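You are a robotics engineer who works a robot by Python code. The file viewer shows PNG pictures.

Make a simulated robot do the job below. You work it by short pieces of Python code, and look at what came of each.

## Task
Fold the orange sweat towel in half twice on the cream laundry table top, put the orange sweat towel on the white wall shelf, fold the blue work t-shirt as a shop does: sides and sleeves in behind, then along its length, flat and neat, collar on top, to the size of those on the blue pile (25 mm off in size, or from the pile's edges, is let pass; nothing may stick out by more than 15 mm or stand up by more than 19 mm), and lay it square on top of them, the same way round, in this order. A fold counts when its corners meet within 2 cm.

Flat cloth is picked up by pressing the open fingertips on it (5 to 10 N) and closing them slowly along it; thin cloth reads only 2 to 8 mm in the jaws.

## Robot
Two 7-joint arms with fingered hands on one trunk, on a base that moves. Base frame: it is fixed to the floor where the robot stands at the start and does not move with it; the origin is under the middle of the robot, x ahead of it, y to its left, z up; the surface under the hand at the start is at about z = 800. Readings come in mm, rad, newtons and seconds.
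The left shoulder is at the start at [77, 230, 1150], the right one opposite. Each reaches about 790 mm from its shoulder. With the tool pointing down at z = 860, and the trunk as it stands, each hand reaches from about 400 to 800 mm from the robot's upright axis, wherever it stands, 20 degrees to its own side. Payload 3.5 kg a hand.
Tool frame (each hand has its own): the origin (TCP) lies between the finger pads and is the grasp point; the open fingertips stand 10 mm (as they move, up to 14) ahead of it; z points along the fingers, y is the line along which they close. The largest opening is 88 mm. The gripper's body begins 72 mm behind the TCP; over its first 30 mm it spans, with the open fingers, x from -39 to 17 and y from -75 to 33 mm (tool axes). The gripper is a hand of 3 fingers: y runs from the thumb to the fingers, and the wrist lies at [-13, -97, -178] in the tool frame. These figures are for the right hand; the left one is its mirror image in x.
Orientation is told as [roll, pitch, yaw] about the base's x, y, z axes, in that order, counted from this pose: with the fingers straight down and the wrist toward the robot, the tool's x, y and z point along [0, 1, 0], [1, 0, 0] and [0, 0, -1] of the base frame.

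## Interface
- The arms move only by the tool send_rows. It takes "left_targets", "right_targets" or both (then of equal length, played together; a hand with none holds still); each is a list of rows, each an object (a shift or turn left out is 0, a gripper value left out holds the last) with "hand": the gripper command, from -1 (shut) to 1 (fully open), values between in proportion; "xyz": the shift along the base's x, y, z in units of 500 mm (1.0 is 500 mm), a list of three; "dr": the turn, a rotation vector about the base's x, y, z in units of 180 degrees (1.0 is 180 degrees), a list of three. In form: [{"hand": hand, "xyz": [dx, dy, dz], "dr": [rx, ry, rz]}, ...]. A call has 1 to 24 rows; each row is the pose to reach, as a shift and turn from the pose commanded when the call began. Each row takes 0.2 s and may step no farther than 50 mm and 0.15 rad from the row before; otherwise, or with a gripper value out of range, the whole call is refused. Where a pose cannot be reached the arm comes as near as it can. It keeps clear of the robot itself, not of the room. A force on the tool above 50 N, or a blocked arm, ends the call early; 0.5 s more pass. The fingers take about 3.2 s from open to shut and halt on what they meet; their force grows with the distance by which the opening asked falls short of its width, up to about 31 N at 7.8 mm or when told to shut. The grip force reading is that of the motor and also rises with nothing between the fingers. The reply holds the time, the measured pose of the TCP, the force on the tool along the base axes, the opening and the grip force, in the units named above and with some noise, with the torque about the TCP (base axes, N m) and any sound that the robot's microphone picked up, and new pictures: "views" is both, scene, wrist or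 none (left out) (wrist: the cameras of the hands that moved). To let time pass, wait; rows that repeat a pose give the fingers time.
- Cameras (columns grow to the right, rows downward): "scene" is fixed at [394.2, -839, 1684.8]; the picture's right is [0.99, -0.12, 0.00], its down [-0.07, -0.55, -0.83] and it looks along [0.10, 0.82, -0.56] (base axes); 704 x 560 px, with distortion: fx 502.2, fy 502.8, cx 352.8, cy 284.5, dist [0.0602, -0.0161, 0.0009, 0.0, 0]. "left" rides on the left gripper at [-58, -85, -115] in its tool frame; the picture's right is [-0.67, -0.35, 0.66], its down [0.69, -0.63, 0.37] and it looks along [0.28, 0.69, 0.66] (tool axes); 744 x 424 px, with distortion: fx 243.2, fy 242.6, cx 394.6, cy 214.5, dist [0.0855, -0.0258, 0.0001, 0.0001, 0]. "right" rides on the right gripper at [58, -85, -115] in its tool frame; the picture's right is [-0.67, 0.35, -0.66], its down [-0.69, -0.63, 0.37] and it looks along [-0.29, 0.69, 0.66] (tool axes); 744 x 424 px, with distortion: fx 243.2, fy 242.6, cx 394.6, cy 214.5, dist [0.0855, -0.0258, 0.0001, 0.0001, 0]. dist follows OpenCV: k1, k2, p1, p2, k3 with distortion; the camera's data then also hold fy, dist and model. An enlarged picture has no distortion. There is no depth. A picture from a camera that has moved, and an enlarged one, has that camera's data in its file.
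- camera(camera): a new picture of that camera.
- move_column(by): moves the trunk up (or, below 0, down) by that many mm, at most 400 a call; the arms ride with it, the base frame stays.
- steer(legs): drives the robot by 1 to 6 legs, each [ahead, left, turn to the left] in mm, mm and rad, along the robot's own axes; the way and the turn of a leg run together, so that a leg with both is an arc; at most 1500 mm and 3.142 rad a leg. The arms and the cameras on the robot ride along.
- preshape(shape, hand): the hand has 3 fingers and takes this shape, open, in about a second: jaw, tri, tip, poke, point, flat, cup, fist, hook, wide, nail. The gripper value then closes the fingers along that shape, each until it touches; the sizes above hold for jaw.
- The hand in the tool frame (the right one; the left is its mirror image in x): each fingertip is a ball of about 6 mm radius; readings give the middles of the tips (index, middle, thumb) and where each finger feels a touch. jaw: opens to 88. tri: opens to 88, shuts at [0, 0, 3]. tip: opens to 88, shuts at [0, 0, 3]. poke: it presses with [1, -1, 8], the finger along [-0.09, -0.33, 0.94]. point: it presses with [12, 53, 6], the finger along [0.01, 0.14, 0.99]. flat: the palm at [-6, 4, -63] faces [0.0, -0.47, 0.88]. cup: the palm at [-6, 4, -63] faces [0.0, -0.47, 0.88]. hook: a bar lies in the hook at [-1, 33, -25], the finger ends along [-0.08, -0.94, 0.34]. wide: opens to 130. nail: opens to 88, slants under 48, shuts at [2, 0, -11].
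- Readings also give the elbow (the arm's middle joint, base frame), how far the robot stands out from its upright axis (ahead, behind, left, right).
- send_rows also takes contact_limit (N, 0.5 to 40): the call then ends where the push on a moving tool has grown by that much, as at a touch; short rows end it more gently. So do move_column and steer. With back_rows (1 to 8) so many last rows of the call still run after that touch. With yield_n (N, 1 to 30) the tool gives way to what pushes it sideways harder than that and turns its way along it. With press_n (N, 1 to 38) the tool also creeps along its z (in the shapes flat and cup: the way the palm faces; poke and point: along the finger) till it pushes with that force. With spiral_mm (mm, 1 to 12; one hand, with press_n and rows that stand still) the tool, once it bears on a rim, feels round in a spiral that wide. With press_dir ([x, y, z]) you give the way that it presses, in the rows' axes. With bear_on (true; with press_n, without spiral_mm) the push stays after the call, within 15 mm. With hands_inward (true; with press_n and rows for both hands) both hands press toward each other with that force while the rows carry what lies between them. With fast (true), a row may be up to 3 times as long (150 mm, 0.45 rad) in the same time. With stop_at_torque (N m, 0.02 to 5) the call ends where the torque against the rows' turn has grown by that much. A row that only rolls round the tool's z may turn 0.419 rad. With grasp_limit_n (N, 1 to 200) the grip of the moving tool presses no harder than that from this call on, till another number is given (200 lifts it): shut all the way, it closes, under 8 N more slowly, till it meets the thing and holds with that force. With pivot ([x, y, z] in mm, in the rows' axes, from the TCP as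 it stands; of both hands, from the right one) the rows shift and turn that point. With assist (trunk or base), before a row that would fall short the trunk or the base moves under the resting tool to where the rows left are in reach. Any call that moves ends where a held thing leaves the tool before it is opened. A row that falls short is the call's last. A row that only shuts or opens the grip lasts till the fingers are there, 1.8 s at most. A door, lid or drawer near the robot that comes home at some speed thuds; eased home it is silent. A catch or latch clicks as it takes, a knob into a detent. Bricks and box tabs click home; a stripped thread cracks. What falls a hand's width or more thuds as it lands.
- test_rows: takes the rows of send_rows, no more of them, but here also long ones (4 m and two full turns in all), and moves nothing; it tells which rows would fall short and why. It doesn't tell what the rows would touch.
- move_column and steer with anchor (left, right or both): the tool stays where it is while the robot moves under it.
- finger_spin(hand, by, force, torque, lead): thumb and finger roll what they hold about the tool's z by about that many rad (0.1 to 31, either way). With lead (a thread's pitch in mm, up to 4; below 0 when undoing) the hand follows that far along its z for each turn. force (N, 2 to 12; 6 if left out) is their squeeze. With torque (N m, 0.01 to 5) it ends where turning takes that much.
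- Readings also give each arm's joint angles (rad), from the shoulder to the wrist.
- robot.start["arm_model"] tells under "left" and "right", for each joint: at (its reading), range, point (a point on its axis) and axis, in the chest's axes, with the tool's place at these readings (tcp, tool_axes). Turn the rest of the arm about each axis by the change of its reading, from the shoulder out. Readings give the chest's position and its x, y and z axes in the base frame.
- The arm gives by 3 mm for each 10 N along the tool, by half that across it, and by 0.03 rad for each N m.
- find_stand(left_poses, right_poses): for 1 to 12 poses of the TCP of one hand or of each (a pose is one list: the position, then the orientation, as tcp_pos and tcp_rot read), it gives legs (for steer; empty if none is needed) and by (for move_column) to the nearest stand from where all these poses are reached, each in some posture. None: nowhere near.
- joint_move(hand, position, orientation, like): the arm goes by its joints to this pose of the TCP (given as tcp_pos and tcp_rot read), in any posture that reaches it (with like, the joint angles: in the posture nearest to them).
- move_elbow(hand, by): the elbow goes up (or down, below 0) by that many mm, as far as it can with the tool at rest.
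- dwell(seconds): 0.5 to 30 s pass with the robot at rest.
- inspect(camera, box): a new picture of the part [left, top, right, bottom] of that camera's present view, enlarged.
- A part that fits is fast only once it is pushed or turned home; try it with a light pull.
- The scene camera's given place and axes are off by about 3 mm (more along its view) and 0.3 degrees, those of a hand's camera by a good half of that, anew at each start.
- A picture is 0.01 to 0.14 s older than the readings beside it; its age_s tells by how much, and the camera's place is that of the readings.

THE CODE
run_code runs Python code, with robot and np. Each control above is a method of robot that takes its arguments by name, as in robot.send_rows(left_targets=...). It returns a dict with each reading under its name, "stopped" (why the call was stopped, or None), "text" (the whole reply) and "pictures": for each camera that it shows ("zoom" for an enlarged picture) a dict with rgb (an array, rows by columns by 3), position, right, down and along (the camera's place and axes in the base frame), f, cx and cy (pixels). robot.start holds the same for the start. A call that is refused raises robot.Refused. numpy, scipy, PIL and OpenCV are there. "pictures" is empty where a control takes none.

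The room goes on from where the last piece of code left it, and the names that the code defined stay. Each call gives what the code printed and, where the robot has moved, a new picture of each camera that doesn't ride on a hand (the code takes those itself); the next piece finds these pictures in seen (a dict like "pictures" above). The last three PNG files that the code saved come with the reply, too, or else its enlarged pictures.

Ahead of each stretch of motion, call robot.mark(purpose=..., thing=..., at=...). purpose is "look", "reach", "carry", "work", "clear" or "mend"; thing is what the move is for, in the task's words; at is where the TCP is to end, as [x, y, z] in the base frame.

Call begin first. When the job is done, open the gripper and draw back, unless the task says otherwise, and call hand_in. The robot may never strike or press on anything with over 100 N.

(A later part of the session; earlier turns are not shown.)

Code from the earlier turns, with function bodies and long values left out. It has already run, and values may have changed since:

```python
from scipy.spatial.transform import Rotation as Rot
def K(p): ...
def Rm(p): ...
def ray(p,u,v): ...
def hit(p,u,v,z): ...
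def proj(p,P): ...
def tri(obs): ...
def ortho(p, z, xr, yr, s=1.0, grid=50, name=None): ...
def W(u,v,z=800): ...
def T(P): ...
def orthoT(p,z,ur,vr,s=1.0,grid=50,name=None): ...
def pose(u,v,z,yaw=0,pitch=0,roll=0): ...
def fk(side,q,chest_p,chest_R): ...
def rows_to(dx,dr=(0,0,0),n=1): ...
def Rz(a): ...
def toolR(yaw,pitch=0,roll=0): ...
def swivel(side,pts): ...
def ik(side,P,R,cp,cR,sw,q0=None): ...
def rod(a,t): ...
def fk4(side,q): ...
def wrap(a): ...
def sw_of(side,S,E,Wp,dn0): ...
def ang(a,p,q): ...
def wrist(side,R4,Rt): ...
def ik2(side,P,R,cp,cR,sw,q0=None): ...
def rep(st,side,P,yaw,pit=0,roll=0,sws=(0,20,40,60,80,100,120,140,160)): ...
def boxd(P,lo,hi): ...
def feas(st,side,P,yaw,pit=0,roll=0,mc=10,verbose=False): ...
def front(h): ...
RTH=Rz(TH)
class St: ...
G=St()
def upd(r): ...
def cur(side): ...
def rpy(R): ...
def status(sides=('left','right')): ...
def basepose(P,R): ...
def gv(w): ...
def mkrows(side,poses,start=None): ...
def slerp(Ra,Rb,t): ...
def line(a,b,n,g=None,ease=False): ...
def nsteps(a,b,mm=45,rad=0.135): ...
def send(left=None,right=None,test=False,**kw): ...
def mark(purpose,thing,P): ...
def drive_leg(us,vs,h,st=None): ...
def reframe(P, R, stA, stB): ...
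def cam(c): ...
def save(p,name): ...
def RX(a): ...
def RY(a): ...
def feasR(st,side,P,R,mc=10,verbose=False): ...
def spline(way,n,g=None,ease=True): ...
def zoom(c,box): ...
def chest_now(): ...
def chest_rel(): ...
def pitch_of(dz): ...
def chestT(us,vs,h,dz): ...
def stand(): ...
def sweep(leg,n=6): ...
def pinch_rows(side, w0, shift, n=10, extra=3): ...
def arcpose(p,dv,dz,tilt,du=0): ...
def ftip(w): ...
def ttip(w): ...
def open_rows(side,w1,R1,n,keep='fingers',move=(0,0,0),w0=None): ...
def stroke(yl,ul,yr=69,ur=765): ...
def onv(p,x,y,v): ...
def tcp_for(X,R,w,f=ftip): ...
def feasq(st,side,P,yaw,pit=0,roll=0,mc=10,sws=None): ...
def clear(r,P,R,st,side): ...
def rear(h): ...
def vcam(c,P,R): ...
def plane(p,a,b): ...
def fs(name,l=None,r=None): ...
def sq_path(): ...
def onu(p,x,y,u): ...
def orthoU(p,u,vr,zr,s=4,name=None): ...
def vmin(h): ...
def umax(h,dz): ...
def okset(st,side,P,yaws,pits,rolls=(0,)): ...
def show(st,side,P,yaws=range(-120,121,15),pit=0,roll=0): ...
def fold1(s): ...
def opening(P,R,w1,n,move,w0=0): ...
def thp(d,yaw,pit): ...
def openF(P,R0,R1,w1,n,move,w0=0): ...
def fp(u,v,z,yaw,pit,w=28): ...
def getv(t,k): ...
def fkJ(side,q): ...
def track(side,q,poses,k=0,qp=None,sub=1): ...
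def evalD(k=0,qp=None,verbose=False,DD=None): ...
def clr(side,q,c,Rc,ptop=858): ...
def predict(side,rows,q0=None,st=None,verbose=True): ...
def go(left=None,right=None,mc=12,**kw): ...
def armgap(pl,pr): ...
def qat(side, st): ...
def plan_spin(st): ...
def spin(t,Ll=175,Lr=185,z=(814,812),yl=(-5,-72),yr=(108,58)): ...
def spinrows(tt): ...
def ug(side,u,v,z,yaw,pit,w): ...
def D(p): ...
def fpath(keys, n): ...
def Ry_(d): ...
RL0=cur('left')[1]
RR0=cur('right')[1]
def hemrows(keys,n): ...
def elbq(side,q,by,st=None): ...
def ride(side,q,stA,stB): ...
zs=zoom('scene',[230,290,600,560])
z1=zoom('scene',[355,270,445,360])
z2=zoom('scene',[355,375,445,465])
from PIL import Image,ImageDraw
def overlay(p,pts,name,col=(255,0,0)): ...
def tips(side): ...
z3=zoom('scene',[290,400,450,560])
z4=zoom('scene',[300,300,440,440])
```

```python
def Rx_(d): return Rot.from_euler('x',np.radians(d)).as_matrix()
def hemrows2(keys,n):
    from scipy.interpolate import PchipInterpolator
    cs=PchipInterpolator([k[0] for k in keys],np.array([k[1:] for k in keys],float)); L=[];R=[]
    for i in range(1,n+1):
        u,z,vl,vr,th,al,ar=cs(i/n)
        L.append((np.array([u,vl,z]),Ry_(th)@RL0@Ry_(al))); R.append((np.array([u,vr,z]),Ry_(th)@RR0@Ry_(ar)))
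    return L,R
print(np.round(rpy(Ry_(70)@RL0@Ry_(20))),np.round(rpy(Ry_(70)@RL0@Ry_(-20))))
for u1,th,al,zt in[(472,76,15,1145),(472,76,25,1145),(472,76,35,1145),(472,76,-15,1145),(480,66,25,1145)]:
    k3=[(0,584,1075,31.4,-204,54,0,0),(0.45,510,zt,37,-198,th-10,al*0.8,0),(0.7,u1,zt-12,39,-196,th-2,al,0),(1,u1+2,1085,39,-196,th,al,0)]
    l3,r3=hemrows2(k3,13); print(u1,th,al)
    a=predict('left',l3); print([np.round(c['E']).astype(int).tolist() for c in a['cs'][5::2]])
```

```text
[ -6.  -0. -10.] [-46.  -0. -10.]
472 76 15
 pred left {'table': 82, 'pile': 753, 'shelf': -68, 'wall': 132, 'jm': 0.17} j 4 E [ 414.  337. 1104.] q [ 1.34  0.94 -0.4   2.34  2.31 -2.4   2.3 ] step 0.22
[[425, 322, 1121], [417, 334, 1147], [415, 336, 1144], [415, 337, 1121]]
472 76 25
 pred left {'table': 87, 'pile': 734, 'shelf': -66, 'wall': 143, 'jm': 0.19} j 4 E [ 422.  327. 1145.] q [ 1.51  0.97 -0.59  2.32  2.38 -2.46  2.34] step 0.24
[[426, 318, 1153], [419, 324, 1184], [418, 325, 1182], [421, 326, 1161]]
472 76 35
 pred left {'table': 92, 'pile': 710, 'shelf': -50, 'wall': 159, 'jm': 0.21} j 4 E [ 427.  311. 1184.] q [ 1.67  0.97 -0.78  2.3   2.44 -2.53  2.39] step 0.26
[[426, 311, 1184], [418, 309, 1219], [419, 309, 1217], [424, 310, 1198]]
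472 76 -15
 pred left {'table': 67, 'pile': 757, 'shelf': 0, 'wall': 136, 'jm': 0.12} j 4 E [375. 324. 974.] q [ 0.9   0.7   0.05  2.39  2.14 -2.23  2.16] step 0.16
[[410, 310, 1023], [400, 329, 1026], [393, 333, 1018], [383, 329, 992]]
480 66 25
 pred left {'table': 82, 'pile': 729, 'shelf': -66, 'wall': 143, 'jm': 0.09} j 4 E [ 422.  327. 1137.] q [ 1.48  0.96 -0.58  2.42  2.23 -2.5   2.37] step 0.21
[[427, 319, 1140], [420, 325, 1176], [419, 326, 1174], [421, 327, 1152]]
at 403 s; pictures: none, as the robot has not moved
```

```python
def anchored(side,q,stA,stB,n=8):
    cA,RA=chestT(*stA); P0,R0,_,_=fkJ(side,q); P,R=cA+RA@P0,RA@R0; out=[]
    for i in range(1,n+1):
        c,Rc=chestT(*(np.array(stA)+(np.array(stB)-np.array(stA))*i/n)); out.append((Rc.T@(P-c),Rc.T@R))
    return track(side,q,out)[-1]
s0=stand(); qL0=np.array(G.last['left_joint angles']); qR0=np.array(G.last['right_joint angles'])
for eb,st,al,th in[(-40,s0,0,76),(-40,s0,-10,76),(0,(78,-150,0,-2),0,76),(0,(78,-150,0,-2),-10,76),(0,(78,-110,-12,-2),0,76),(0,s0,-25,76),(0,s0,-20,66)]:
    u1=472; zt=1145; print(eb,np.round(st),al,th)
    qL=anchored('left',elbq('left',qL0,eb,s0),s0,st); qR=anchored('right',qR0,s0,st)
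    k3=[(0,584,1075,31.4,-204,54,0,0),(0.45,510,zt,35,-200,th-10,al*0.8,0),(0.7,u1,zt-12,36,-199,th-2,al,0),(1,u1+2,1085,37,-198,th,al,0)]
    l3,r3=hemrows2(k3,13)
    a=predict('left',l3,qL,st); b=predict('right',r3,qR,st)
    k4=[(0,u1+2,1085,37,-198,th,al,0),(0.25,530,1032,40,-195,78,0,0),(0.55,620,950,41,-194,80,5,0),(1,738,836,41,-193,88,5,0)]
    l4,r4=hemrows2(k4,14); predict('left',l4,a['q'],st); predict('right',r4,b['q'],st)
```

```text
-40 [ 78. -69.  -0.  -2.] 0 76
 pred left {'table': 51, 'pile': 707, 'shelf': -8, 'wall': 149, 'jm': 0.09} j 6 E [ 407.  315. 1017.] q [ 1.09  0.74 -0.1   2.36  2.32 -2.52  2.35] step 0.28
 pred right {'table': 287, 'pile': 313, 'shelf': 582, 'wall': 777, 'jm': 0.13} j 4 E [ 278. -559. 1249.] q [ 2.02  1.6  -1.44  2.39  1.98 -1.03  1.59] step 0.17
 pred left {'table': 13, 'pile': 643, 'shelf': 43, 'wall': 164, 'jm': 0.04} j 6 E [426. 152. 968.] q [ 1.15  0.14  0.23  0.88  0.96 -1.8   0.69] step 0.3
 pred right {'table': 131, 'pile': 223, 'shelf': 578, 'wall': 778, 'jm': 0.16} j 4 E [ 448. -396. 1077.] q [ 1.47  0.68 -1.4   0.85  2.25 -1.    0.61] step 0.23
-40 [ 78. -69.  -0.  -2.] -10 76
 pred left {'table': 47, 'pile': 703, 'shelf': 15, 'wall': 160, 'jm': 0.11} j 6 E [393. 300. 973.] q [ 0.97  0.63  0.04  2.38  2.27 -2.49  2.31] step 0.26
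 pred right {'table': 287, 'pile': 313, 'shelf': 582, 'wall': 777, 'jm': 0.13} j 4 E [ 278. -559. 1249.] q [ 2.02  1.6  -1.44  2.39  1.98 -1.03  1.59] step 0.17
 pred left {'table': 13, 'pile': 640, 'shelf': 54, 'wall': 175, 'jm': 0.03} j 6 E [426. 152. 968.] q [ 1.15  0.14  0.23  0.88  0.96 -1.8   0.69] step 0.31
 pred right {'table': 131, 'pile': 223, 'shelf': 578, 'wall': 778, 'jm': 0.16} j 4 E [ 448. -396. 1077.] q [ 1.47  0.68 -1.4   0.85  2.25 -1.    0.61] step 0.23
0 [  78 -150    0   -2] 0 76
 pred left {'table': 67, 'pile': 708, 'shelf': -5, 'wall': 152, 'jm': 0.19} j 4 E [ 341.  312. 1025.] q [ 0.88  1.    0.11  2.32  2.33 -2.25  1.96] step 0.15
 pred right {'table': 287, 'pile': 298, 'shelf': 582, 'wall': 791, 'jm': 0.16} j 4 E [ 349. -584. 1266.] q [ 2.07  1.31 -1.42  2.35  1.83 -1.1   1.95] step 0.14
 pred left {'table': 25, 'pile': 646, 'shelf': 39, 'wall': 166, 'jm': 0.23} j 4 E [424. 129. 974.] q [ 1.12  0.33  0.13  0.85  1.18 -1.8   0.62] step 0.22
 pred right {'table': 131, 'pile': 198, 'shelf': 578, 'wall': 786, 'jm': 0.2} j 4 E [ 460. -427. 1071.] q [ 1.5   0.52 -1.37  0.8   2.12 -0.99  0.76] step 0.24
0 [  78 -150    0   -2] -10 76
 pred left {'table': 63, 'pile': 708, 'shelf': 13, 'wall': 159, 'jm': 0.2} j 4 E [330. 301. 987.] q [ 0.78  0.9   0.23  2.31  2.31 -2.2   1.93] step 0.13
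 pred right {'table': 287, 'pile': 298, 'shelf': 582, 'wall': 791, 'jm': 0.16} j 4 E [ 349. -584. 1266.] q [ 2.07  1.31 -1.42  2.35  1.83 -1.1   1.95] step 0.14
 pred left {'table': 25, 'pile': 646, 'shelf': 50, 'wall': 173, 'jm': 0.24} j 4 E [424. 129. 974.] q [ 1.12  0.32  0.13  0.85  1.17 -1.8   0.62] step 0.22
 pred right {'table': 131, 'pile': 198, 'shelf': 578, 'wall': 786, 'jm': 0.2} j 4 E [ 460. -427. 1071.] q [ 1.5   0.52 -1.37  0.8   2.12 -0.99  0.76] step 0.24
0 [  78 -110  -12   -2] 0 76
 pred left {'table': 73, 'pile': 714, 'shelf': -32, 'wall': 127, 'jm': 0.04} j 4 E [ 384.  338. 1037.] q [ 0.68  1.16  0.35  2.47  2.4  -2.22  2.13] step 0.14
 pred right {'table': 309, 'pile': 313, 'shelf': 582, 'wall': 791, 'jm': 0.32} j 4 E [ 290. -564. 1267.] q [ 2.07  1.16 -1.44  2.2   1.9  -0.98  1.67] step 0.14
 pred left {'table': 1, 'pile': 645, 'shelf': 21, 'wall': 140, 'jm': 0.07} j 4 E [437. 139. 922.] q [ 0.88  0.38  0.31  1.23  1.22 -2.03  0.84] step 0.16
 pred right {'table': 112, 'pile': 222, 'shelf': 528, 'wall': 732, 'jm': -0.3} j 4 E [ 395. -263. 1066.] q [ 1.63 -0.13 -1.16 -0.26  2.38 -1.32  0.19] step 0.74
0 [ 78. -69.  -0.  -2.] -25 76
 pred left {'table': 38, 'pile': 756, 'shelf': 22, 'wall': 153, 'jm': 0.12} j 4 E [358. 303. 931.] q [ 0.8   0.58  0.15  2.4   2.08 -2.17  2.1 ] step 0.13
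 pred right {'table': 287, 'pile': 313, 'shelf': 582, 'wall': 777, 'jm': 0.13} j 4 E [ 278. -559. 1249.] q [ 2.02  1.6  -1.44  2.39  1.98 -1.03  1.59] step 0.17
 pred left {'table': 23, 'pile': 649, 'shelf': 48, 'wall': 156, 'jm': 0.17} j 4 E [428. 176. 972.] q [ 1.14  0.24  0.    0.88  1.14 -1.73  0.75] step 0.21
 pred right {'table': 131, 'pile': 223, 'shelf': 578, 'wall': 778, 'jm': 0.16} j 4 E [ 448. -396. 1077.] q [ 1.47  0.68 -1.4   0.85  2.25 -1.    0.61] step 0.23
0 [ 78. -69.  -0.  -2.] -20 66
 pred left {'table': 35, 'pile': 754, 'shelf': 28, 'wall': 158, 'jm': 0.04} j 4 E [361. 295. 928.] q [ 0.8   0.55  0.15  2.47  1.99 -2.21  2.  ] step 0.1
 pred right {'table': 286, 'pile': 312, 'shelf': 581, 'wall': 777, 'jm': 0.01} j 4 E [ 266. -566. 1244.] q [ 1.98  1.65 -1.4   2.5   1.71 -0.97  1.71] step 0.1
 pred left {'table': 24, 'pile': 649, 'shelf': 50, 'wall': 156, 'jm': 0.12} j 4 E [428. 177. 972.] q [ 1.14  0.24 -0.01  0.88  1.15 -1.73  0.75] step 0.21
 pred right {'table': 131, 'pile': 222, 'shelf': 578, 'wall': 778, 'jm': 0.1} j 4 E [ 448. -396. 1077.] q [ 1.47  0.68 -1.4   0.85  2.25 -1.    0.61] step 0.23
at 403 s; pictures: none, as the robot has not moved
```

```python
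u1=473; zt=1146; th=74; al=-27
k3=[(0,584,1075,31.4,-204,54,0,0),(0.2,555,1115,33,-202,58,al*0.6,0),(0.45,510,zt,35,-200,th-10,al,0),(0.7,u1,zt-12,36,-199,th-2,al,0),(1,u1+2,1085,37,-198,th,al,0)]
l3,r3=hemrows2(k3,14)
mark('mend','blue work t-shirt',l3[-1][0])
go(left=l3,right=r3,mc=20)
zs=zoom('scene',[230,290,600,560]); save(zs,'zs.png')
z3=zoom('scene',[270,400,430,560]); save(z3,'z3.png'); pl_=cam('left'); save(pl_,'l.png')
```

```text
pred left {'table': 31, 'pile': 754, 'shelf': 25, 'wall': 157, 'jm': 0.09} j 4 E [351. 298. 924.] q [ 0.77  0.55  0.17  2.42  2.04 -2.14  2.06] step 0.1
 pred right {'table': 289, 'pile': 314, 'shelf': 582, 'wall': 778, 'jm': 0.09} j 4 E [ 274. -561. 1251.] q [ 2.01  1.62 -1.43  2.42  1.93 -1.02  1.62] step 0.12
every row is in reach
t 406.5 stopped None stand [ 77.9 -69.3  -0.5  -2. ]
  left [ 474.5   37.6 1084.9] rpy [-54.    3.4 -10. ] F [ 1.2 -0.4  0.1] w 3.9 gf 11.6 el [349. 299. 923.] q [ 0.76  0.55  0.18  2.42  2.04 -2.13  2.04]
  right [ 474.6 -197.7 1084.7] rpy [27.2  3.9 10.1] F [ 1.9 -3.5 -1.2] w 0.0 gf 11.9 el [ 274. -561. 1248.] q [ 1.98  1.62 -1.39  2.42  1.93 -1.03  1.62]
at 407 s; pictures: scene, zs.png, z3.png, l.png
```

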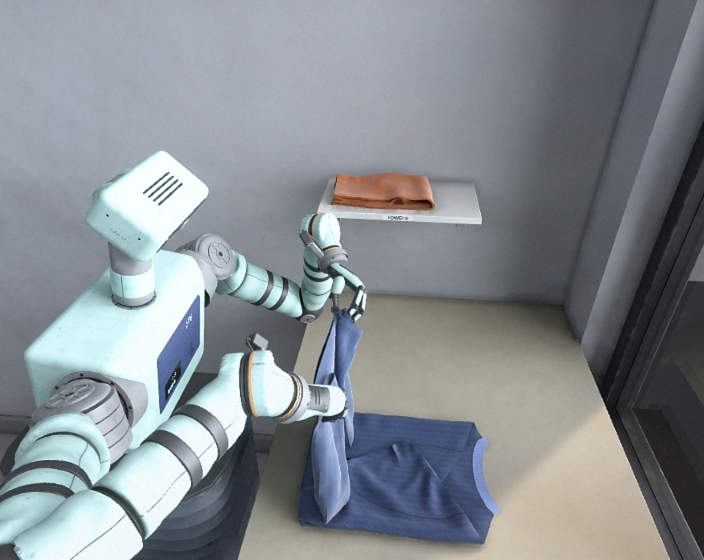

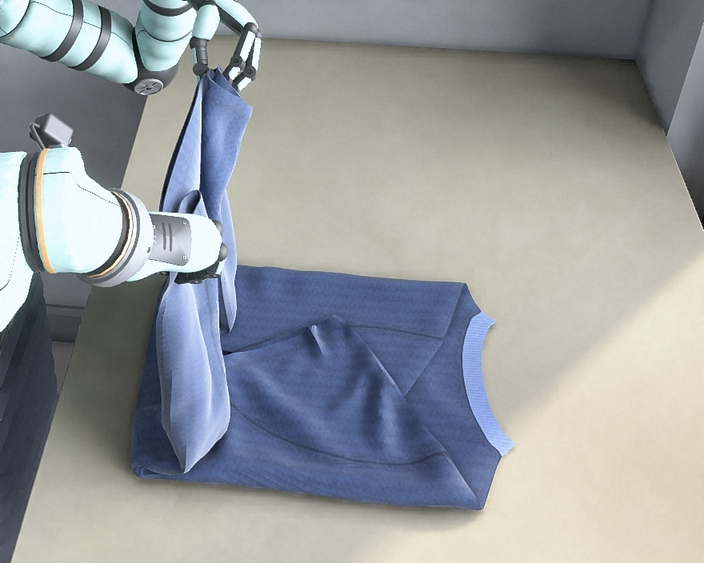

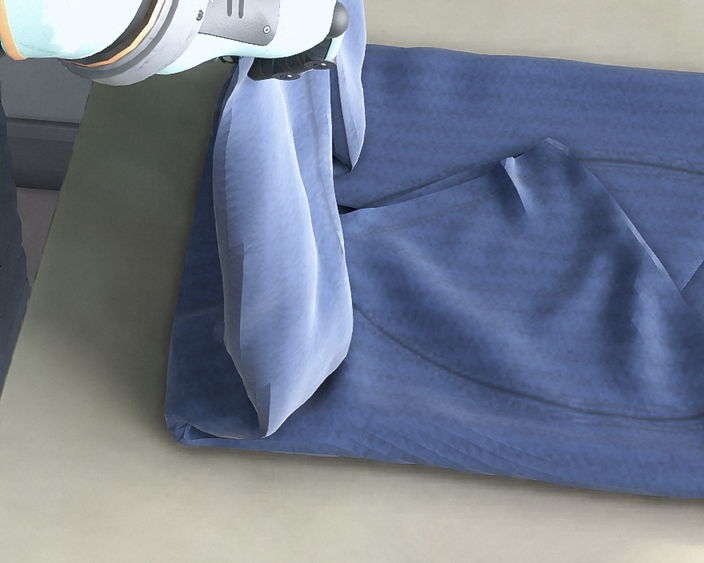

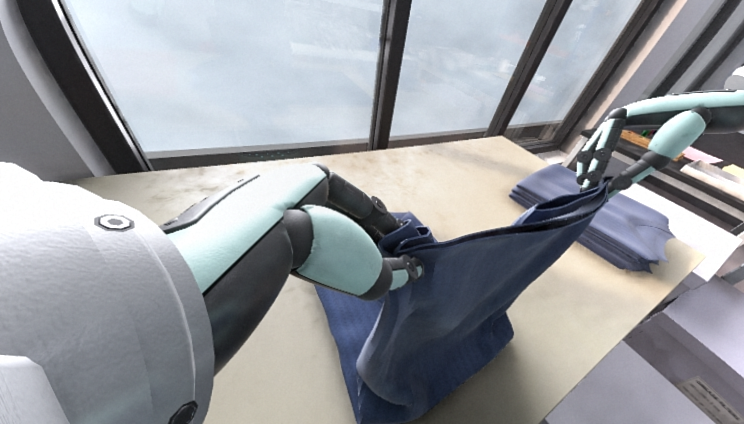

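```python
print('fold R',np.round(T(hit(zs,133,470,812))))
z1=zoom('scene',[300,285,400,385]); save(z1,'z1.png')
pr_=cam('right'); save(pr_,'r.png')
zl=zoom('left',[350,170,500,300]); save(zl,'zl.png')
```

```text
fold R [ 421. -213.  812.]
at 407 s; pictures: z1.png, r.png, zl.png
```

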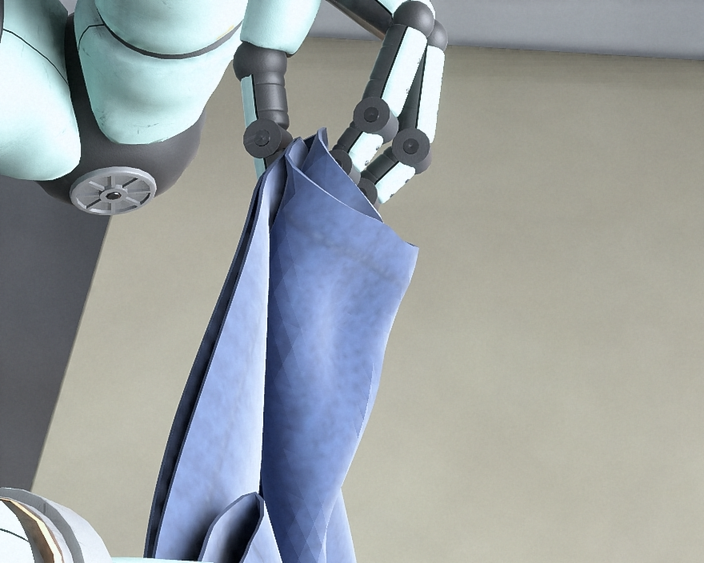

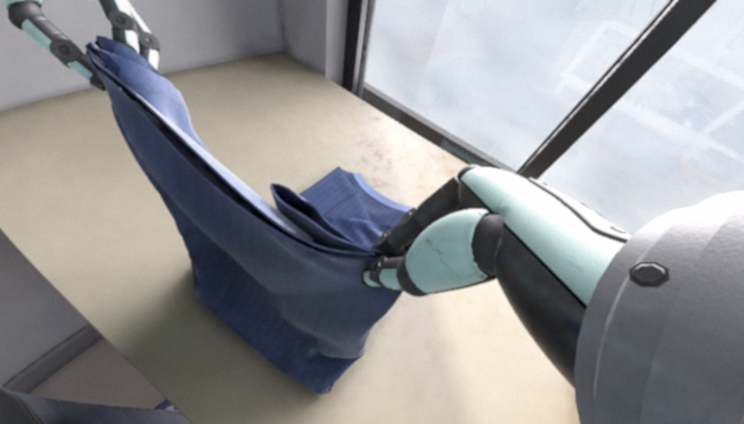

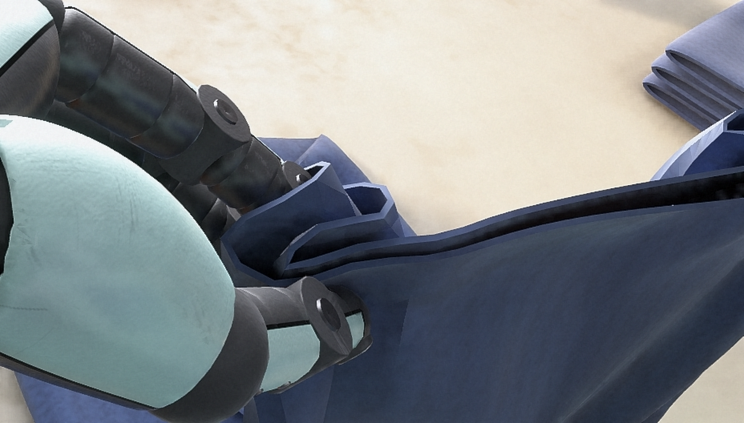

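```python
k4=[(0,475,1085,37,-198,74,-27,0),(0.45,535,1035,40,-195,74,-3,0),(1,625,955,42,-193,76,12,0)]
l4,r4=hemrows2(k4,9)
mark('work','blue work t-shirt',(738,42,836))
go(left=l4,right=r4,mc=14)
zs=zoom('scene',[250,310,560,560]); save(zs,'zs.png')
pr_=cam('right'); save(pr_,'r.png'); pl_=cam('left'); save(pl_,'l.png')
```

```text
pred left {'table': 37, 'pile': 683, 'shelf': 51, 'wall': 164, 'jm': 0.14} j 4 E [388. 230. 930.] q [ 0.92  0.37 -0.14  1.86  1.49 -2.33  1.45] step 0.13
 pred right {'table': 243, 'pile': 267, 'shelf': 577, 'wall': 778, 'jm': 0.13} j 4 E [ 377. -513. 1181.] q [ 1.66  1.22 -1.51  1.87  1.69 -0.76  1.29] step 0.1
every row is in reach
t 409.8 stopped None stand [ 77.8 -69.3  -0.5  -2. ]
  left [624.4  41.3 955.1] rpy [-15.2   5.8 -10. ] F [-0.3  1.   0.1] w 3.9 gf 12.3 el [388. 236. 934.] q [ 0.92  0.39 -0.16  1.86  1.5  -2.31  1.45]
  right [ 624.6 -193.3  955.4] rpy [27.4  5.4  9.8] F [ 0.2 -3.2 -0.9] w 0.0 gf 11.5 el [ 376. -513. 1184.] q [ 1.67  1.23 -1.52  1.88  1.67 -0.75  1.31]
at 411 s; pictures: scene, zs.png, r.png, l.png
```

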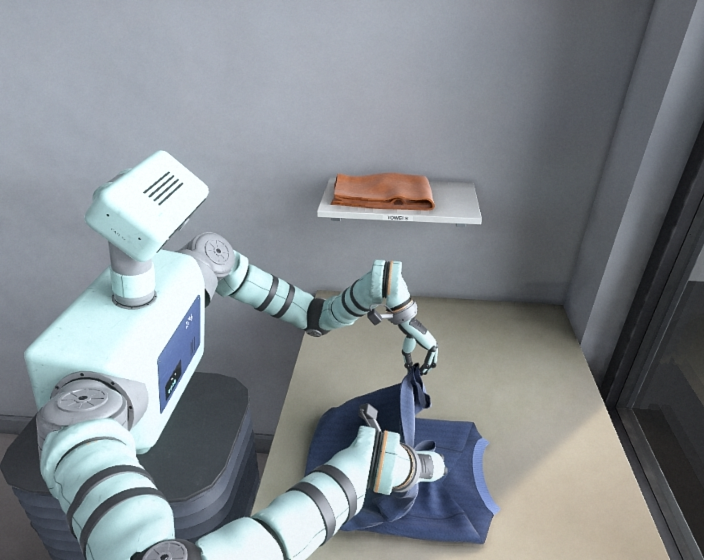

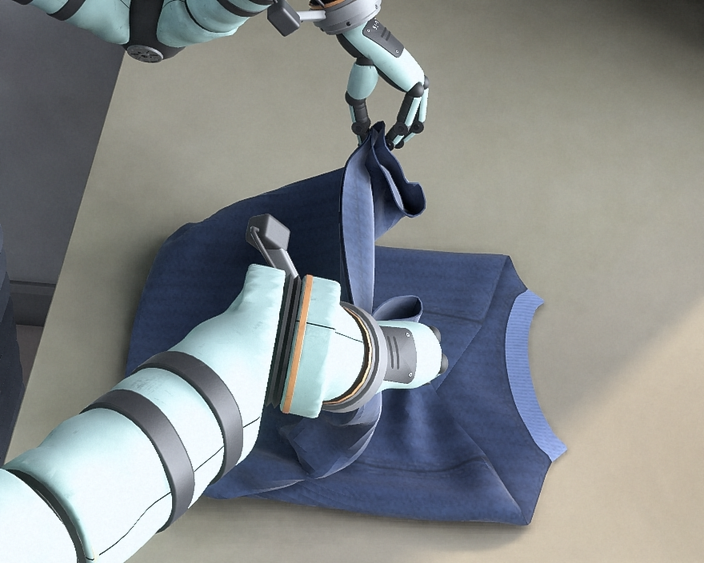

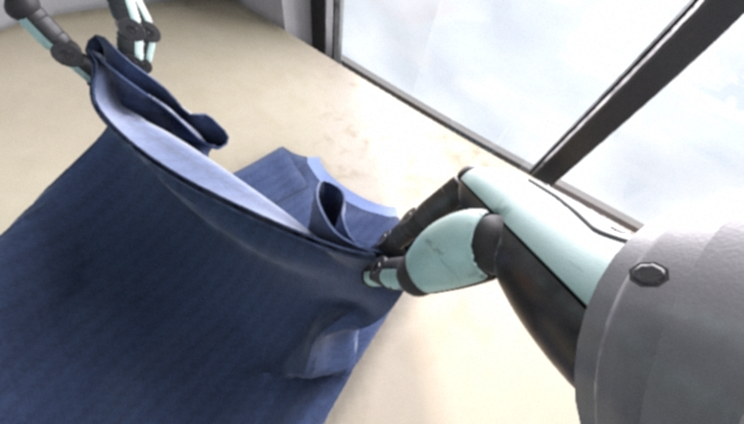

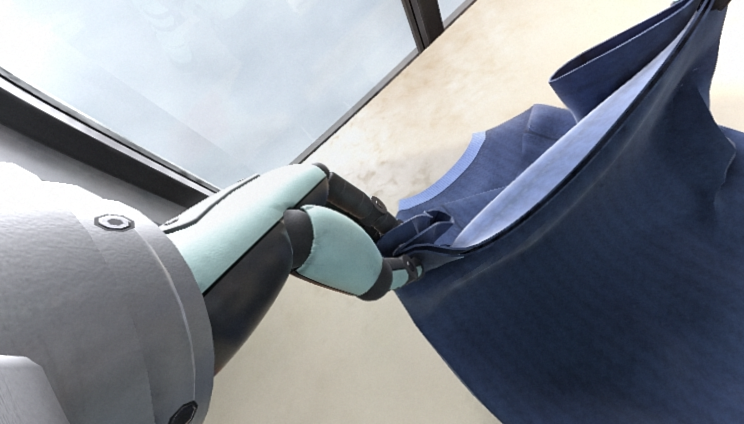

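```python
for xy,z in[((160,250),818),((180,225),835),((130,330),818),((125,370),818),((510,256),808),((530,524),806)]:
    print(xy,np.round(T(hit(zs,*xy,z))))
for xy in[(180,225),(240,200),(300,180),(342,168)]: print(xy,np.round(onv(zs,*xy,62)))
z3=zoom('scene',[330,460,450,560]); save(z3,'z3.png')
z1=zoom('scene',[295,350,445,470]); save(z1,'z1.png')
```

```text
(160, 250) [423.  19. 818.]
(180, 225) [440.  38. 835.]
(130, 330) [410. -75. 818.]
(125, 370) [ 413. -117.  818.]
(510, 256) [762.  56. 808.]
(530, 524) [ 752. -213.  806.]
(180, 225) [436.  62. 808.]
(240, 200) [496.  62. 850.]
(300, 180) [554.  62. 883.]
(342, 168) [593.  62. 903.]
at 411 s; pictures: z3.png, z1.png
```

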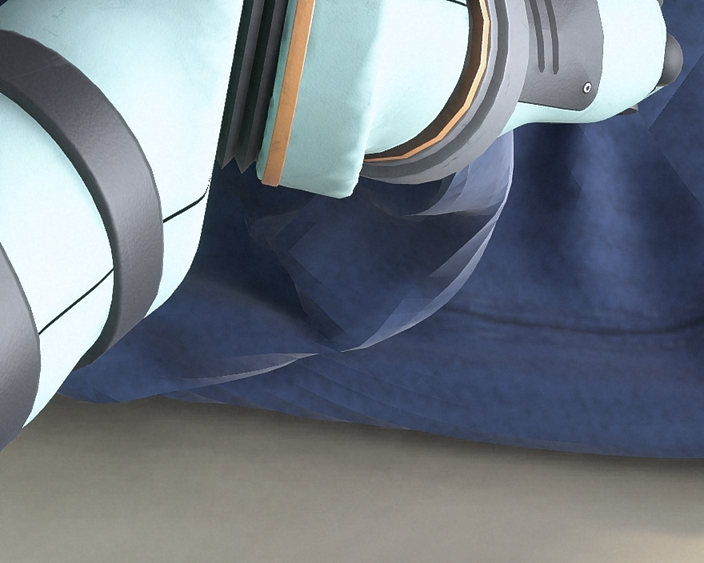

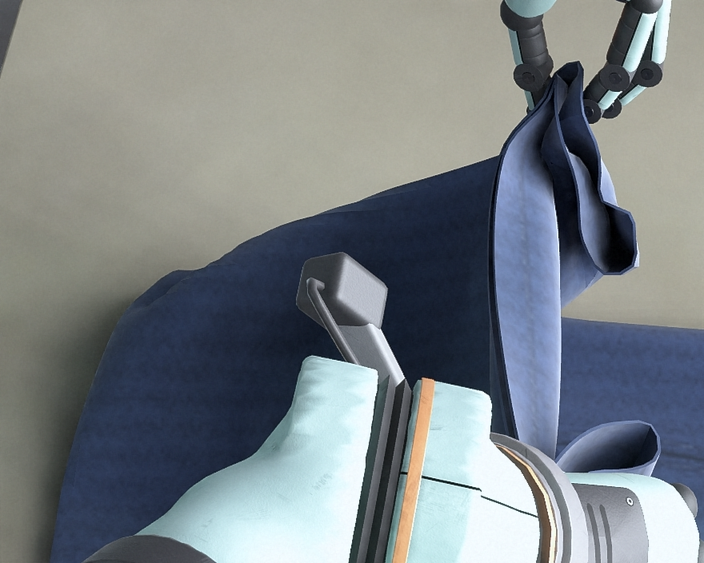

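```python
k5=[(0,625,955,41.5,-193,76,12,0),(0.45,690,897,38,-195,80,10,0),(0.8,732,855,37,-196,85,8,0),(1,742,838,37,-196,87,8,0)]
l5,r5=hemrows2(k5,9)
l5=[(P+np.array([4*(i+1)/9,0,0]),R) for i,(P,R) in enumerate(l5)]; r5=[(P-np.array([4*(i+1)/9,0,0]),R) for i,(P,R) in enumerate(r5)]
go(left=l5,right=r5,mc=14)
zs=zoom('scene',[270,350,530,560]); save(zs,'zs.png')
pr_=cam('right'); save(pr_,'r.png'); pl_=cam('left'); save(pl_,'l.png')
```

```text
pred left {'table': 37, 'pile': 639, 'shelf': 129, 'wall': 245, 'jm': 0.63} j 6 E [432. 179. 985.] q [ 1.17  0.27 -0.11  0.85  1.15 -1.67  0.74] step 0.14
 pred right {'table': 136, 'pile': 223, 'shelf': 579, 'wall': 780, 'jm': 0.65} j 5 E [ 445. -405. 1082.] q [ 1.46  0.71 -1.4   0.9   2.21 -0.97  0.62] step 0.14
every row is in reach
t 414.1 stopped None stand [ 77.9 -69.3  -0.5  -2. ]
  left [746.3  37.  837.7] rpy [-21.3  16.5 -10.1] F [0.4 0.8 1.4] w 3.9 gf 11.6 el [430. 181. 983.] q [ 1.16  0.27 -0.12  0.87  1.16 -1.67  0.76]
  right [ 738.9 -195.9  837.8] rpy [29.5 16.9 10.5] F [ 0.9 -2.9 -0.7] w 0.0 gf 12.3 el [ 444. -404. 1079.] q [ 1.45  0.71 -1.36  0.9   2.19 -0.99  0.63]
at 414 s; pictures: scene, zs.png, r.png, l.png
```

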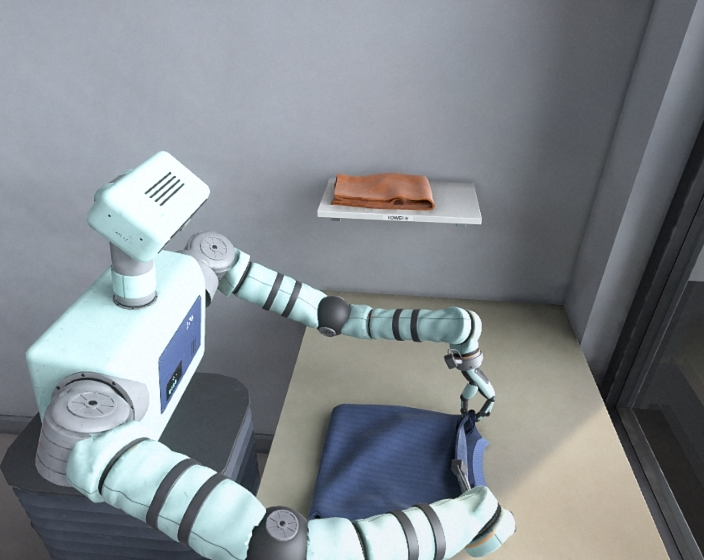

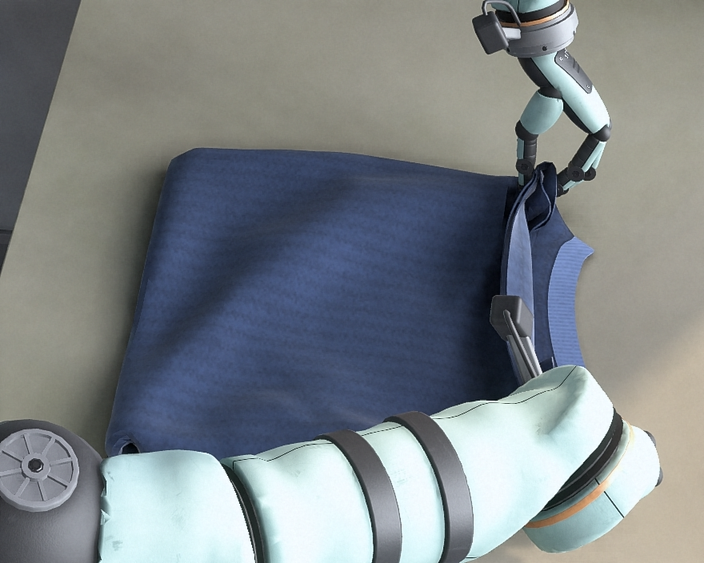

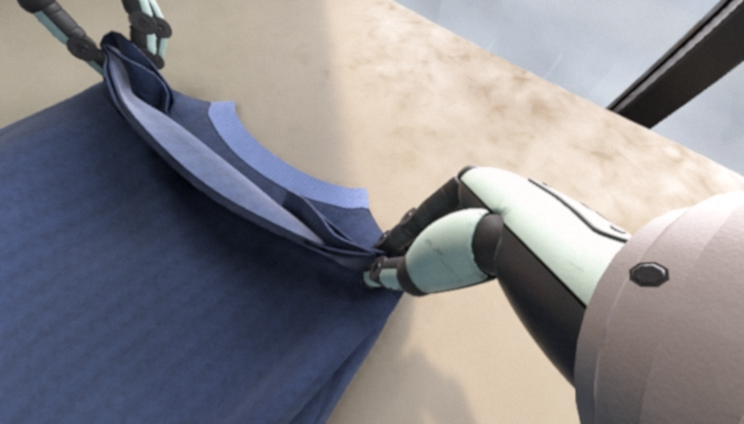

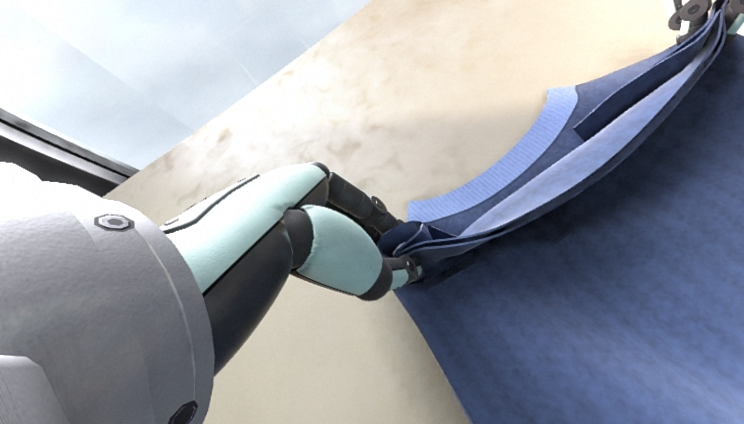

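```python
z1=zoom('scene',[420,385,520,500]); save(z1,'z1.png')
zr=zoom('right',[70,10,420,320]); save(zr,'zr.png')
zl=zoom('left',[360,0,744,320]); save(zl,'zl.png')
for xy in[(170,165),(200,150),(108,440),(150,260)]: print(xy,np.round(T(hit(zs,*xy,822))))
```

```text
(170, 165) [447.  45. 822.]
(200, 150) [470.  64. 822.]
(108, 440) [ 439. -202.  822.]
(150, 260) [445. -51. 822.]
at 414 s; pictures: z1.png, zr.png, zl.png
```

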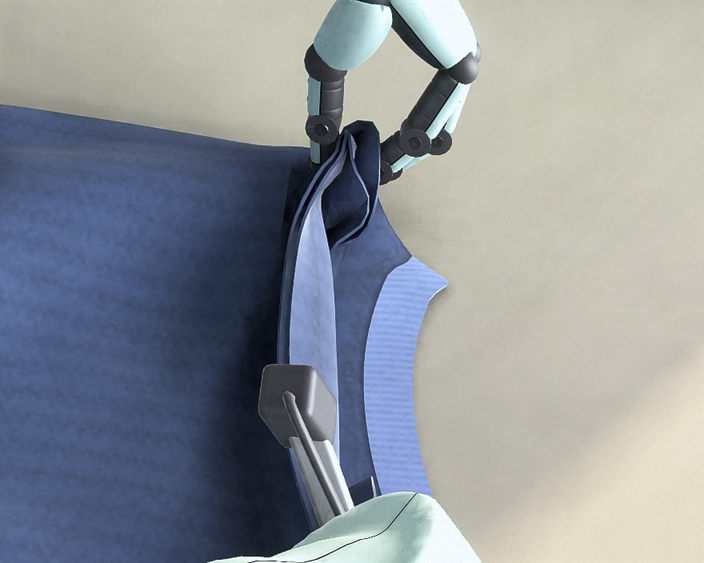

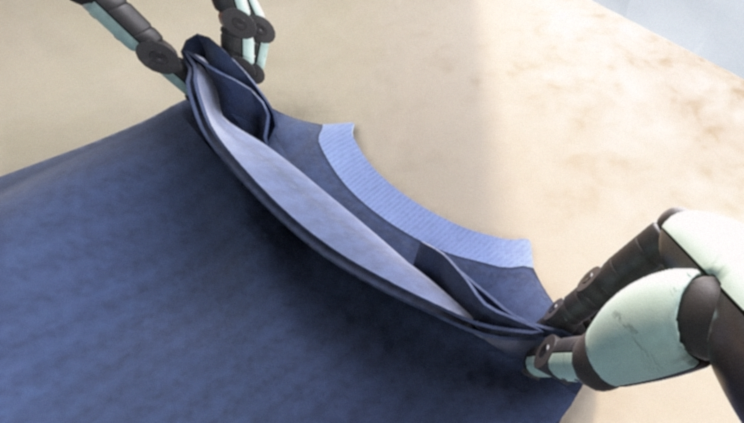

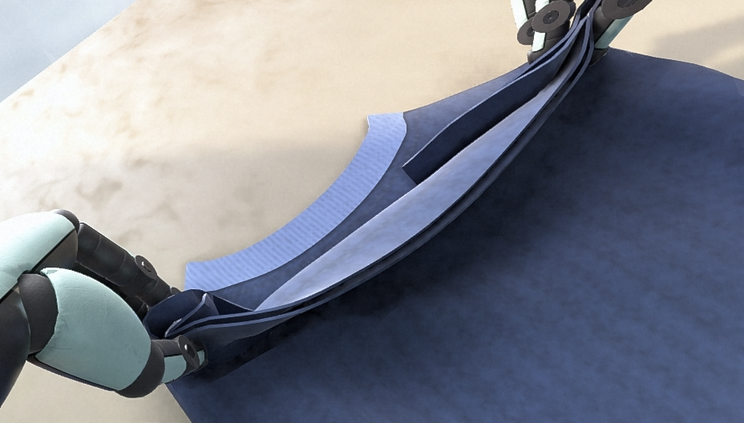

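```python
X,e=tri([(z1,362,122),(zr,200,38)]); print('L corner top',np.round(T(X)),e)
X,e=tri([(z1,447,286),(zr,355,124)]); print('collar L',np.round(T(X)),e)
X,e=tri([(zl,368,115),(zr,530,240)]); print('collar R',np.round(T(X)),e)
cr=np.array([(187,70),(190,105),(212,150),(250,190),(300,232),(350,266),(400,296),(450,320),(500,333)],float)
cl=np.array([(235,338),(290,320),(350,292),(410,256),(460,215),(510,160),(555,95),(590,40)],float)
cs_=np.array([(335,140),(310,180),(292,215),(282,260),(277,320),(277,360),(292,460),(305,510)],float)
def dens(c,n=200):
    t=np.linspace(0,len(c)-1,n); return np.c_[np.interp(t,range(len(c)),c[:,0]),np.interp(t,range(len(c)),c[:,1])]
def match(pa,ca,pb,cb):
    B=dens(cb); out=[]
    for x,y in ca:
        rs=[tri([(pa,x,y),(pb,*b)]) for b in B[::2]]; k=int(np.argmin([sum(r[1]) for r in rs])); out.append((np.round(T(rs[k][0])).tolist(),rs[k][1]))
    return out
for o in match(z1,cs_,zr,cr): print('S-R',o)
for o in match(zl,cl,zr,cr): print('L-R',o)
```

```text
L corner top [752.  46. 858.] [2.5, 2.5]
collar L [788.   1. 809.] [0.5, 0.5]
collar R [ 792. -143.  805.] [0.6, 0.6]
S-R ([662.0, -315.0, 1236.0], [0.0, 0.0])
S-R ([726.0, 19.0, 848.0], [0.2, 0.2])
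S-R ([668.0, -247.0, 1131.0], [0.0, 0.0])
S-R ([715.0, -8.0, 829.0], [0.0, 0.0])
S-R ([714.0, -23.0, 808.0], [0.0, 0.0])
S-R ([713.0, -40.0, 804.0], [0.2, 0.2])
S-R ([718.0, -82.0, 795.0], [0.2, 0.2])
S-R ([718.0, -116.0, 812.0], [0.2, 0.2])
L-R ([729.0, 20.0, 853.0], [0.1, 0.1])
L-R ([721.0, -1.0, 853.0], [0.0, 0.0])
L-R ([714.0, -24.0, 855.0], [0.0, 0.0])
L-R ([711.0, -59.0, 840.0], [0.0, 0.0])
L-R ([710.0, -81.0, 848.0], [0.0, 0.0])
L-R ([709.0, -73.0, 885.0], [0.0, 0.0])
L-R ([712.0, -78.0, 903.0], [0.0, 0.0])
L-R ([715.0, -83.0, 913.0], [0.1, 0.1])
at 414 s; pictures: none, as the robot has not moved
```

```python
PL,RL=cur('left'); PR,RR=cur('right')
def rel(side,P,R,dv):
    P1=P+np.array([-3,dv,-3]); R1=Ry_(8)@R
    rows=line((P,R),(P1,R1),4,None,True)
    X=P1+R1@ttip(2); R2=Ry_(-6)@R
    for i in range(1,9):
        t=i/8; w=2+36*t; Rt=slerp(R1,R2,t); rows.append((X+np.array([16*t**1.5,0,7*t**2])-Rt@ttip(w),Rt,gv(w)))
    return rows
lr=rel('left',PL,RL,5); rr=rel('right',PR,RR,-5)
lr=[(r[0],r[1],r[2] if r[2] is not None else -1) for r in lr]; rr=[(r[0],r[1],r[2] if r[2] is not None else -1) for r in rr]
mark('work','blue work t-shirt',lr[3][0])
go(left=lr[:4],right=rr[:4],mc=14)
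z1=zoom('scene',[420,385,520,500]); save(z1,'z1.png')
zr=zoom('right',[70,10,420,320]); save(zr,'zr.png')
zl=zoom('left',[360,0,744,320]); save(zl,'zl.png')
```

```text
pred left {'table': 95, 'pile': 640, 'shelf': 121, 'wall': 291, 'jm': 0.57} j 4 E [ 449.  167. 1018.] q [ 1.29  0.27 -0.1   0.6   1.21 -1.71  0.72] step 0.08
 pred right {'table': 135, 'pile': 224, 'shelf': 596, 'wall': 781, 'jm': 0.51} j 5 E [ 454. -373. 1073.] q [ 1.47  0.6  -1.33  0.65  2.35 -1.23  0.61] step 0.08
every row is in reach
t 416.4 stopped None stand [ 77.9 -69.3  -0.5  -2. ]
  left [743.5  42.5 834.6] rpy [-22.8  24.1 -10.6] F [0.4 0.2 2.1] w 3.9 gf 11.7 el [ 446.  169. 1016.] q [ 1.28  0.26 -0.1   0.62  1.21 -1.72  0.73]
  right [ 736.  -200.6  834.8] rpy [31.1 24.8 11.1] F [ 0.3 -1.   1. ] w 0.0 gf 11.9 el [ 452. -374. 1073.] q [ 1.46  0.6  -1.33  0.66  2.34 -1.23  0.61]
at 416 s; pictures: scene, z1.png, zr.png, zl.png
```

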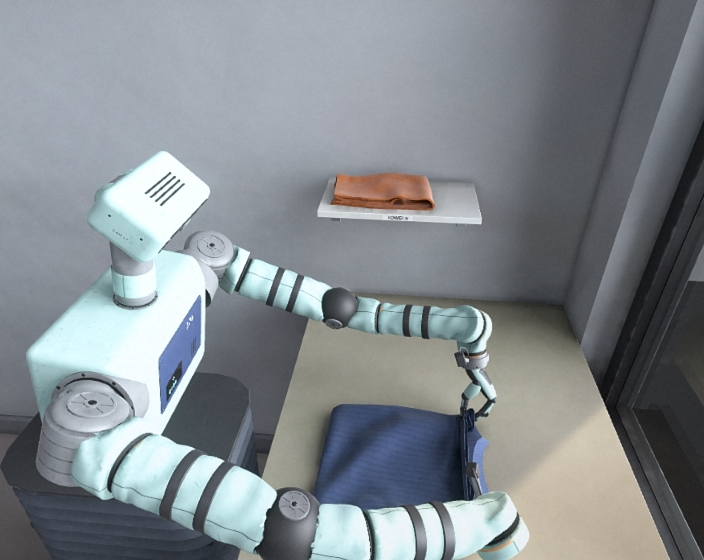

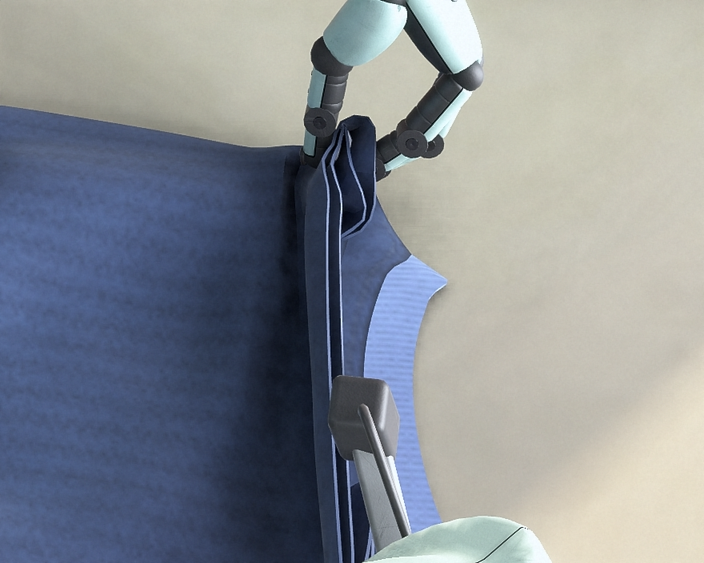

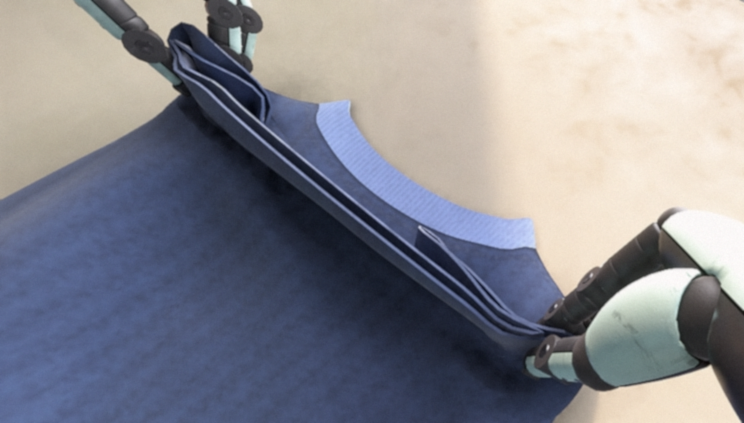

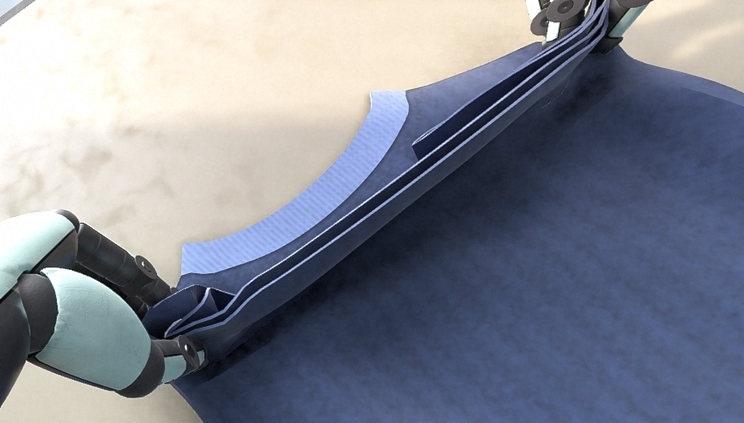

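```python
lr2=lr[4:]; rr2=rr[4:]
for rows,s in((lr2,1),(rr2,-1)):
    P,R,g=rows[-1]
    rows+=line((P,R),(P+np.array([-5,8*s,50]),Ry_(-10)@R),4,gv(44),True)
mark('clear','blue work t-shirt',lr2[-1][0])
go(left=lr2,right=rr2,mc=14)
zs=zoom('scene',[280,370,520,560]); save(zs,'zs.png')
pr_=cam('right'); save(pr_,'r.png'); pl_=cam('left'); save(pl_,'l.png')
```

```text
pred left {'table': 77, 'pile': 640, 'shelf': 122, 'wall': 268, 'jm': 0.61} j 4 E [424. 201. 971.] q [ 1.1   0.32 -0.13  1.12  1.08 -1.55  0.72] step 0.12
 pred right {'table': 132, 'pile': 222, 'shelf': 596, 'wall': 781, 'jm': 0.55} j 5 E [ 435. -440. 1106.] q [ 1.49  0.85 -1.39  1.13  1.97 -0.72  0.65] step 0.12
every row is in reach
t 419.8 stopped None stand [ 77.8 -69.3  -0.5  -2. ]
  left [771.1  46.6 890.8] rpy [-18.3   1.3  -9.6] F [-0.1  0.3  1.9] w 41.4 gf 0.1 el [423. 201. 972.] q [ 1.1   0.32 -0.13  1.12  1.08 -1.56  0.72]
  right [ 764.2 -206.5  890.3] rpy [26.6  1.1  9.7] F [ 1.9 -2.8 -1.5] w 43.5 gf 0.0 el [ 433. -440. 1113.] q [ 1.52  0.86 -1.44  1.14  1.99 -0.68  0.64]
at 420 s; pictures: scene, zs.png, r.png, l.png
```

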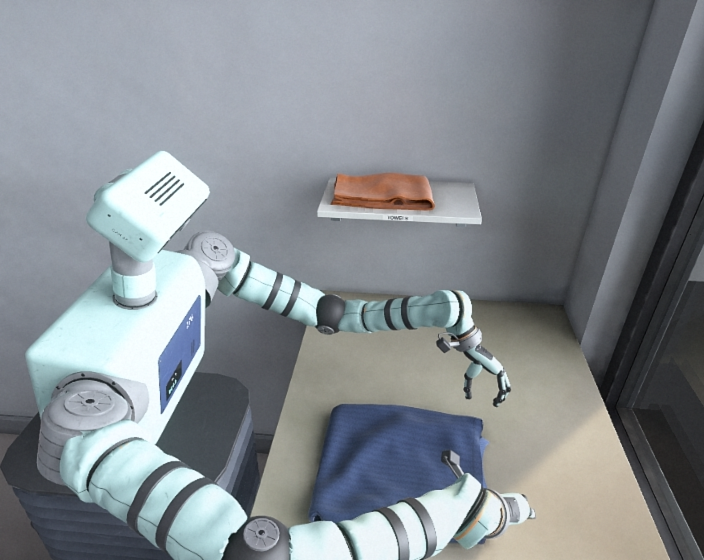

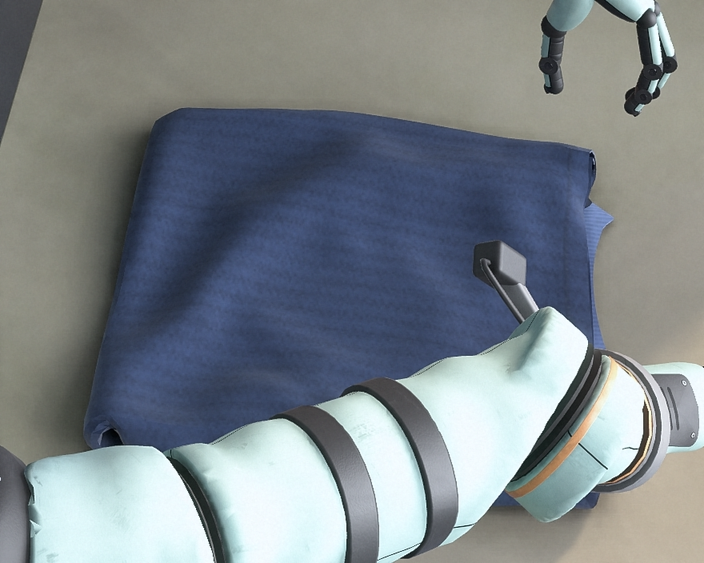

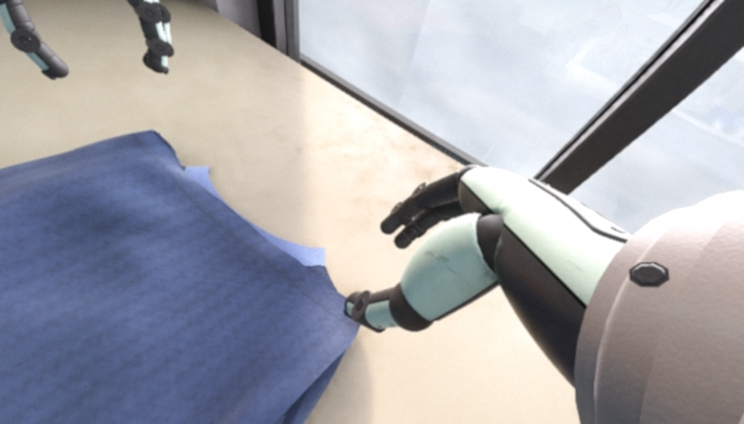

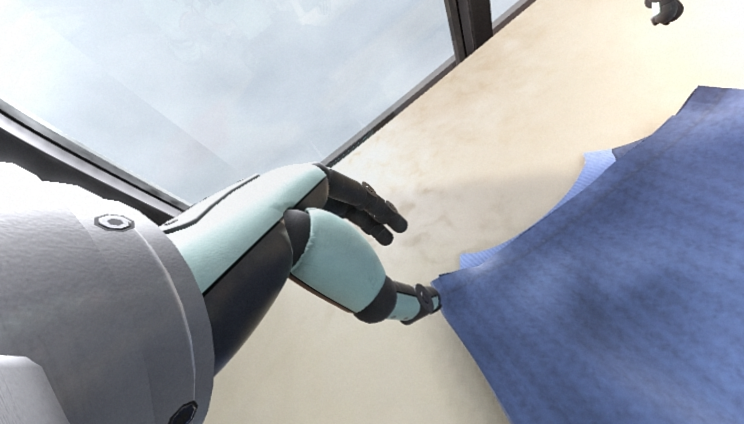

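```python
ps=cam('scene'); orthoT(ps,820,(380,860),(-280,130),1.5,name='o.png')
z1=zoom('scene',[455,400,515,460]); save(z1,'z1.png')
z2=zoom('scene',[295,480,365,540]); save(z2,'z2.png')
X,e=tri([(zs,590,150),(pr_,153,131)]); print('hem L',np.round(T(X)),e)
X,e=tri([(zs,598,505),(pl_,697,86)]); print('hem R',np.round(T(X)),e)
X,e=tri([(zs,614,218),(pr_,208,167)]); print('collar L',np.round(T(X)),e)
```

```text
hem L [773.  48. 830.] [0.5, 0.5]
hem R [ 757. -221.  824.] [7.3, 7.3]
collar L [790.  10. 802.] [0.5, 0.5]
at 420 s; pictures: o.png, z1.png, z2.png
```

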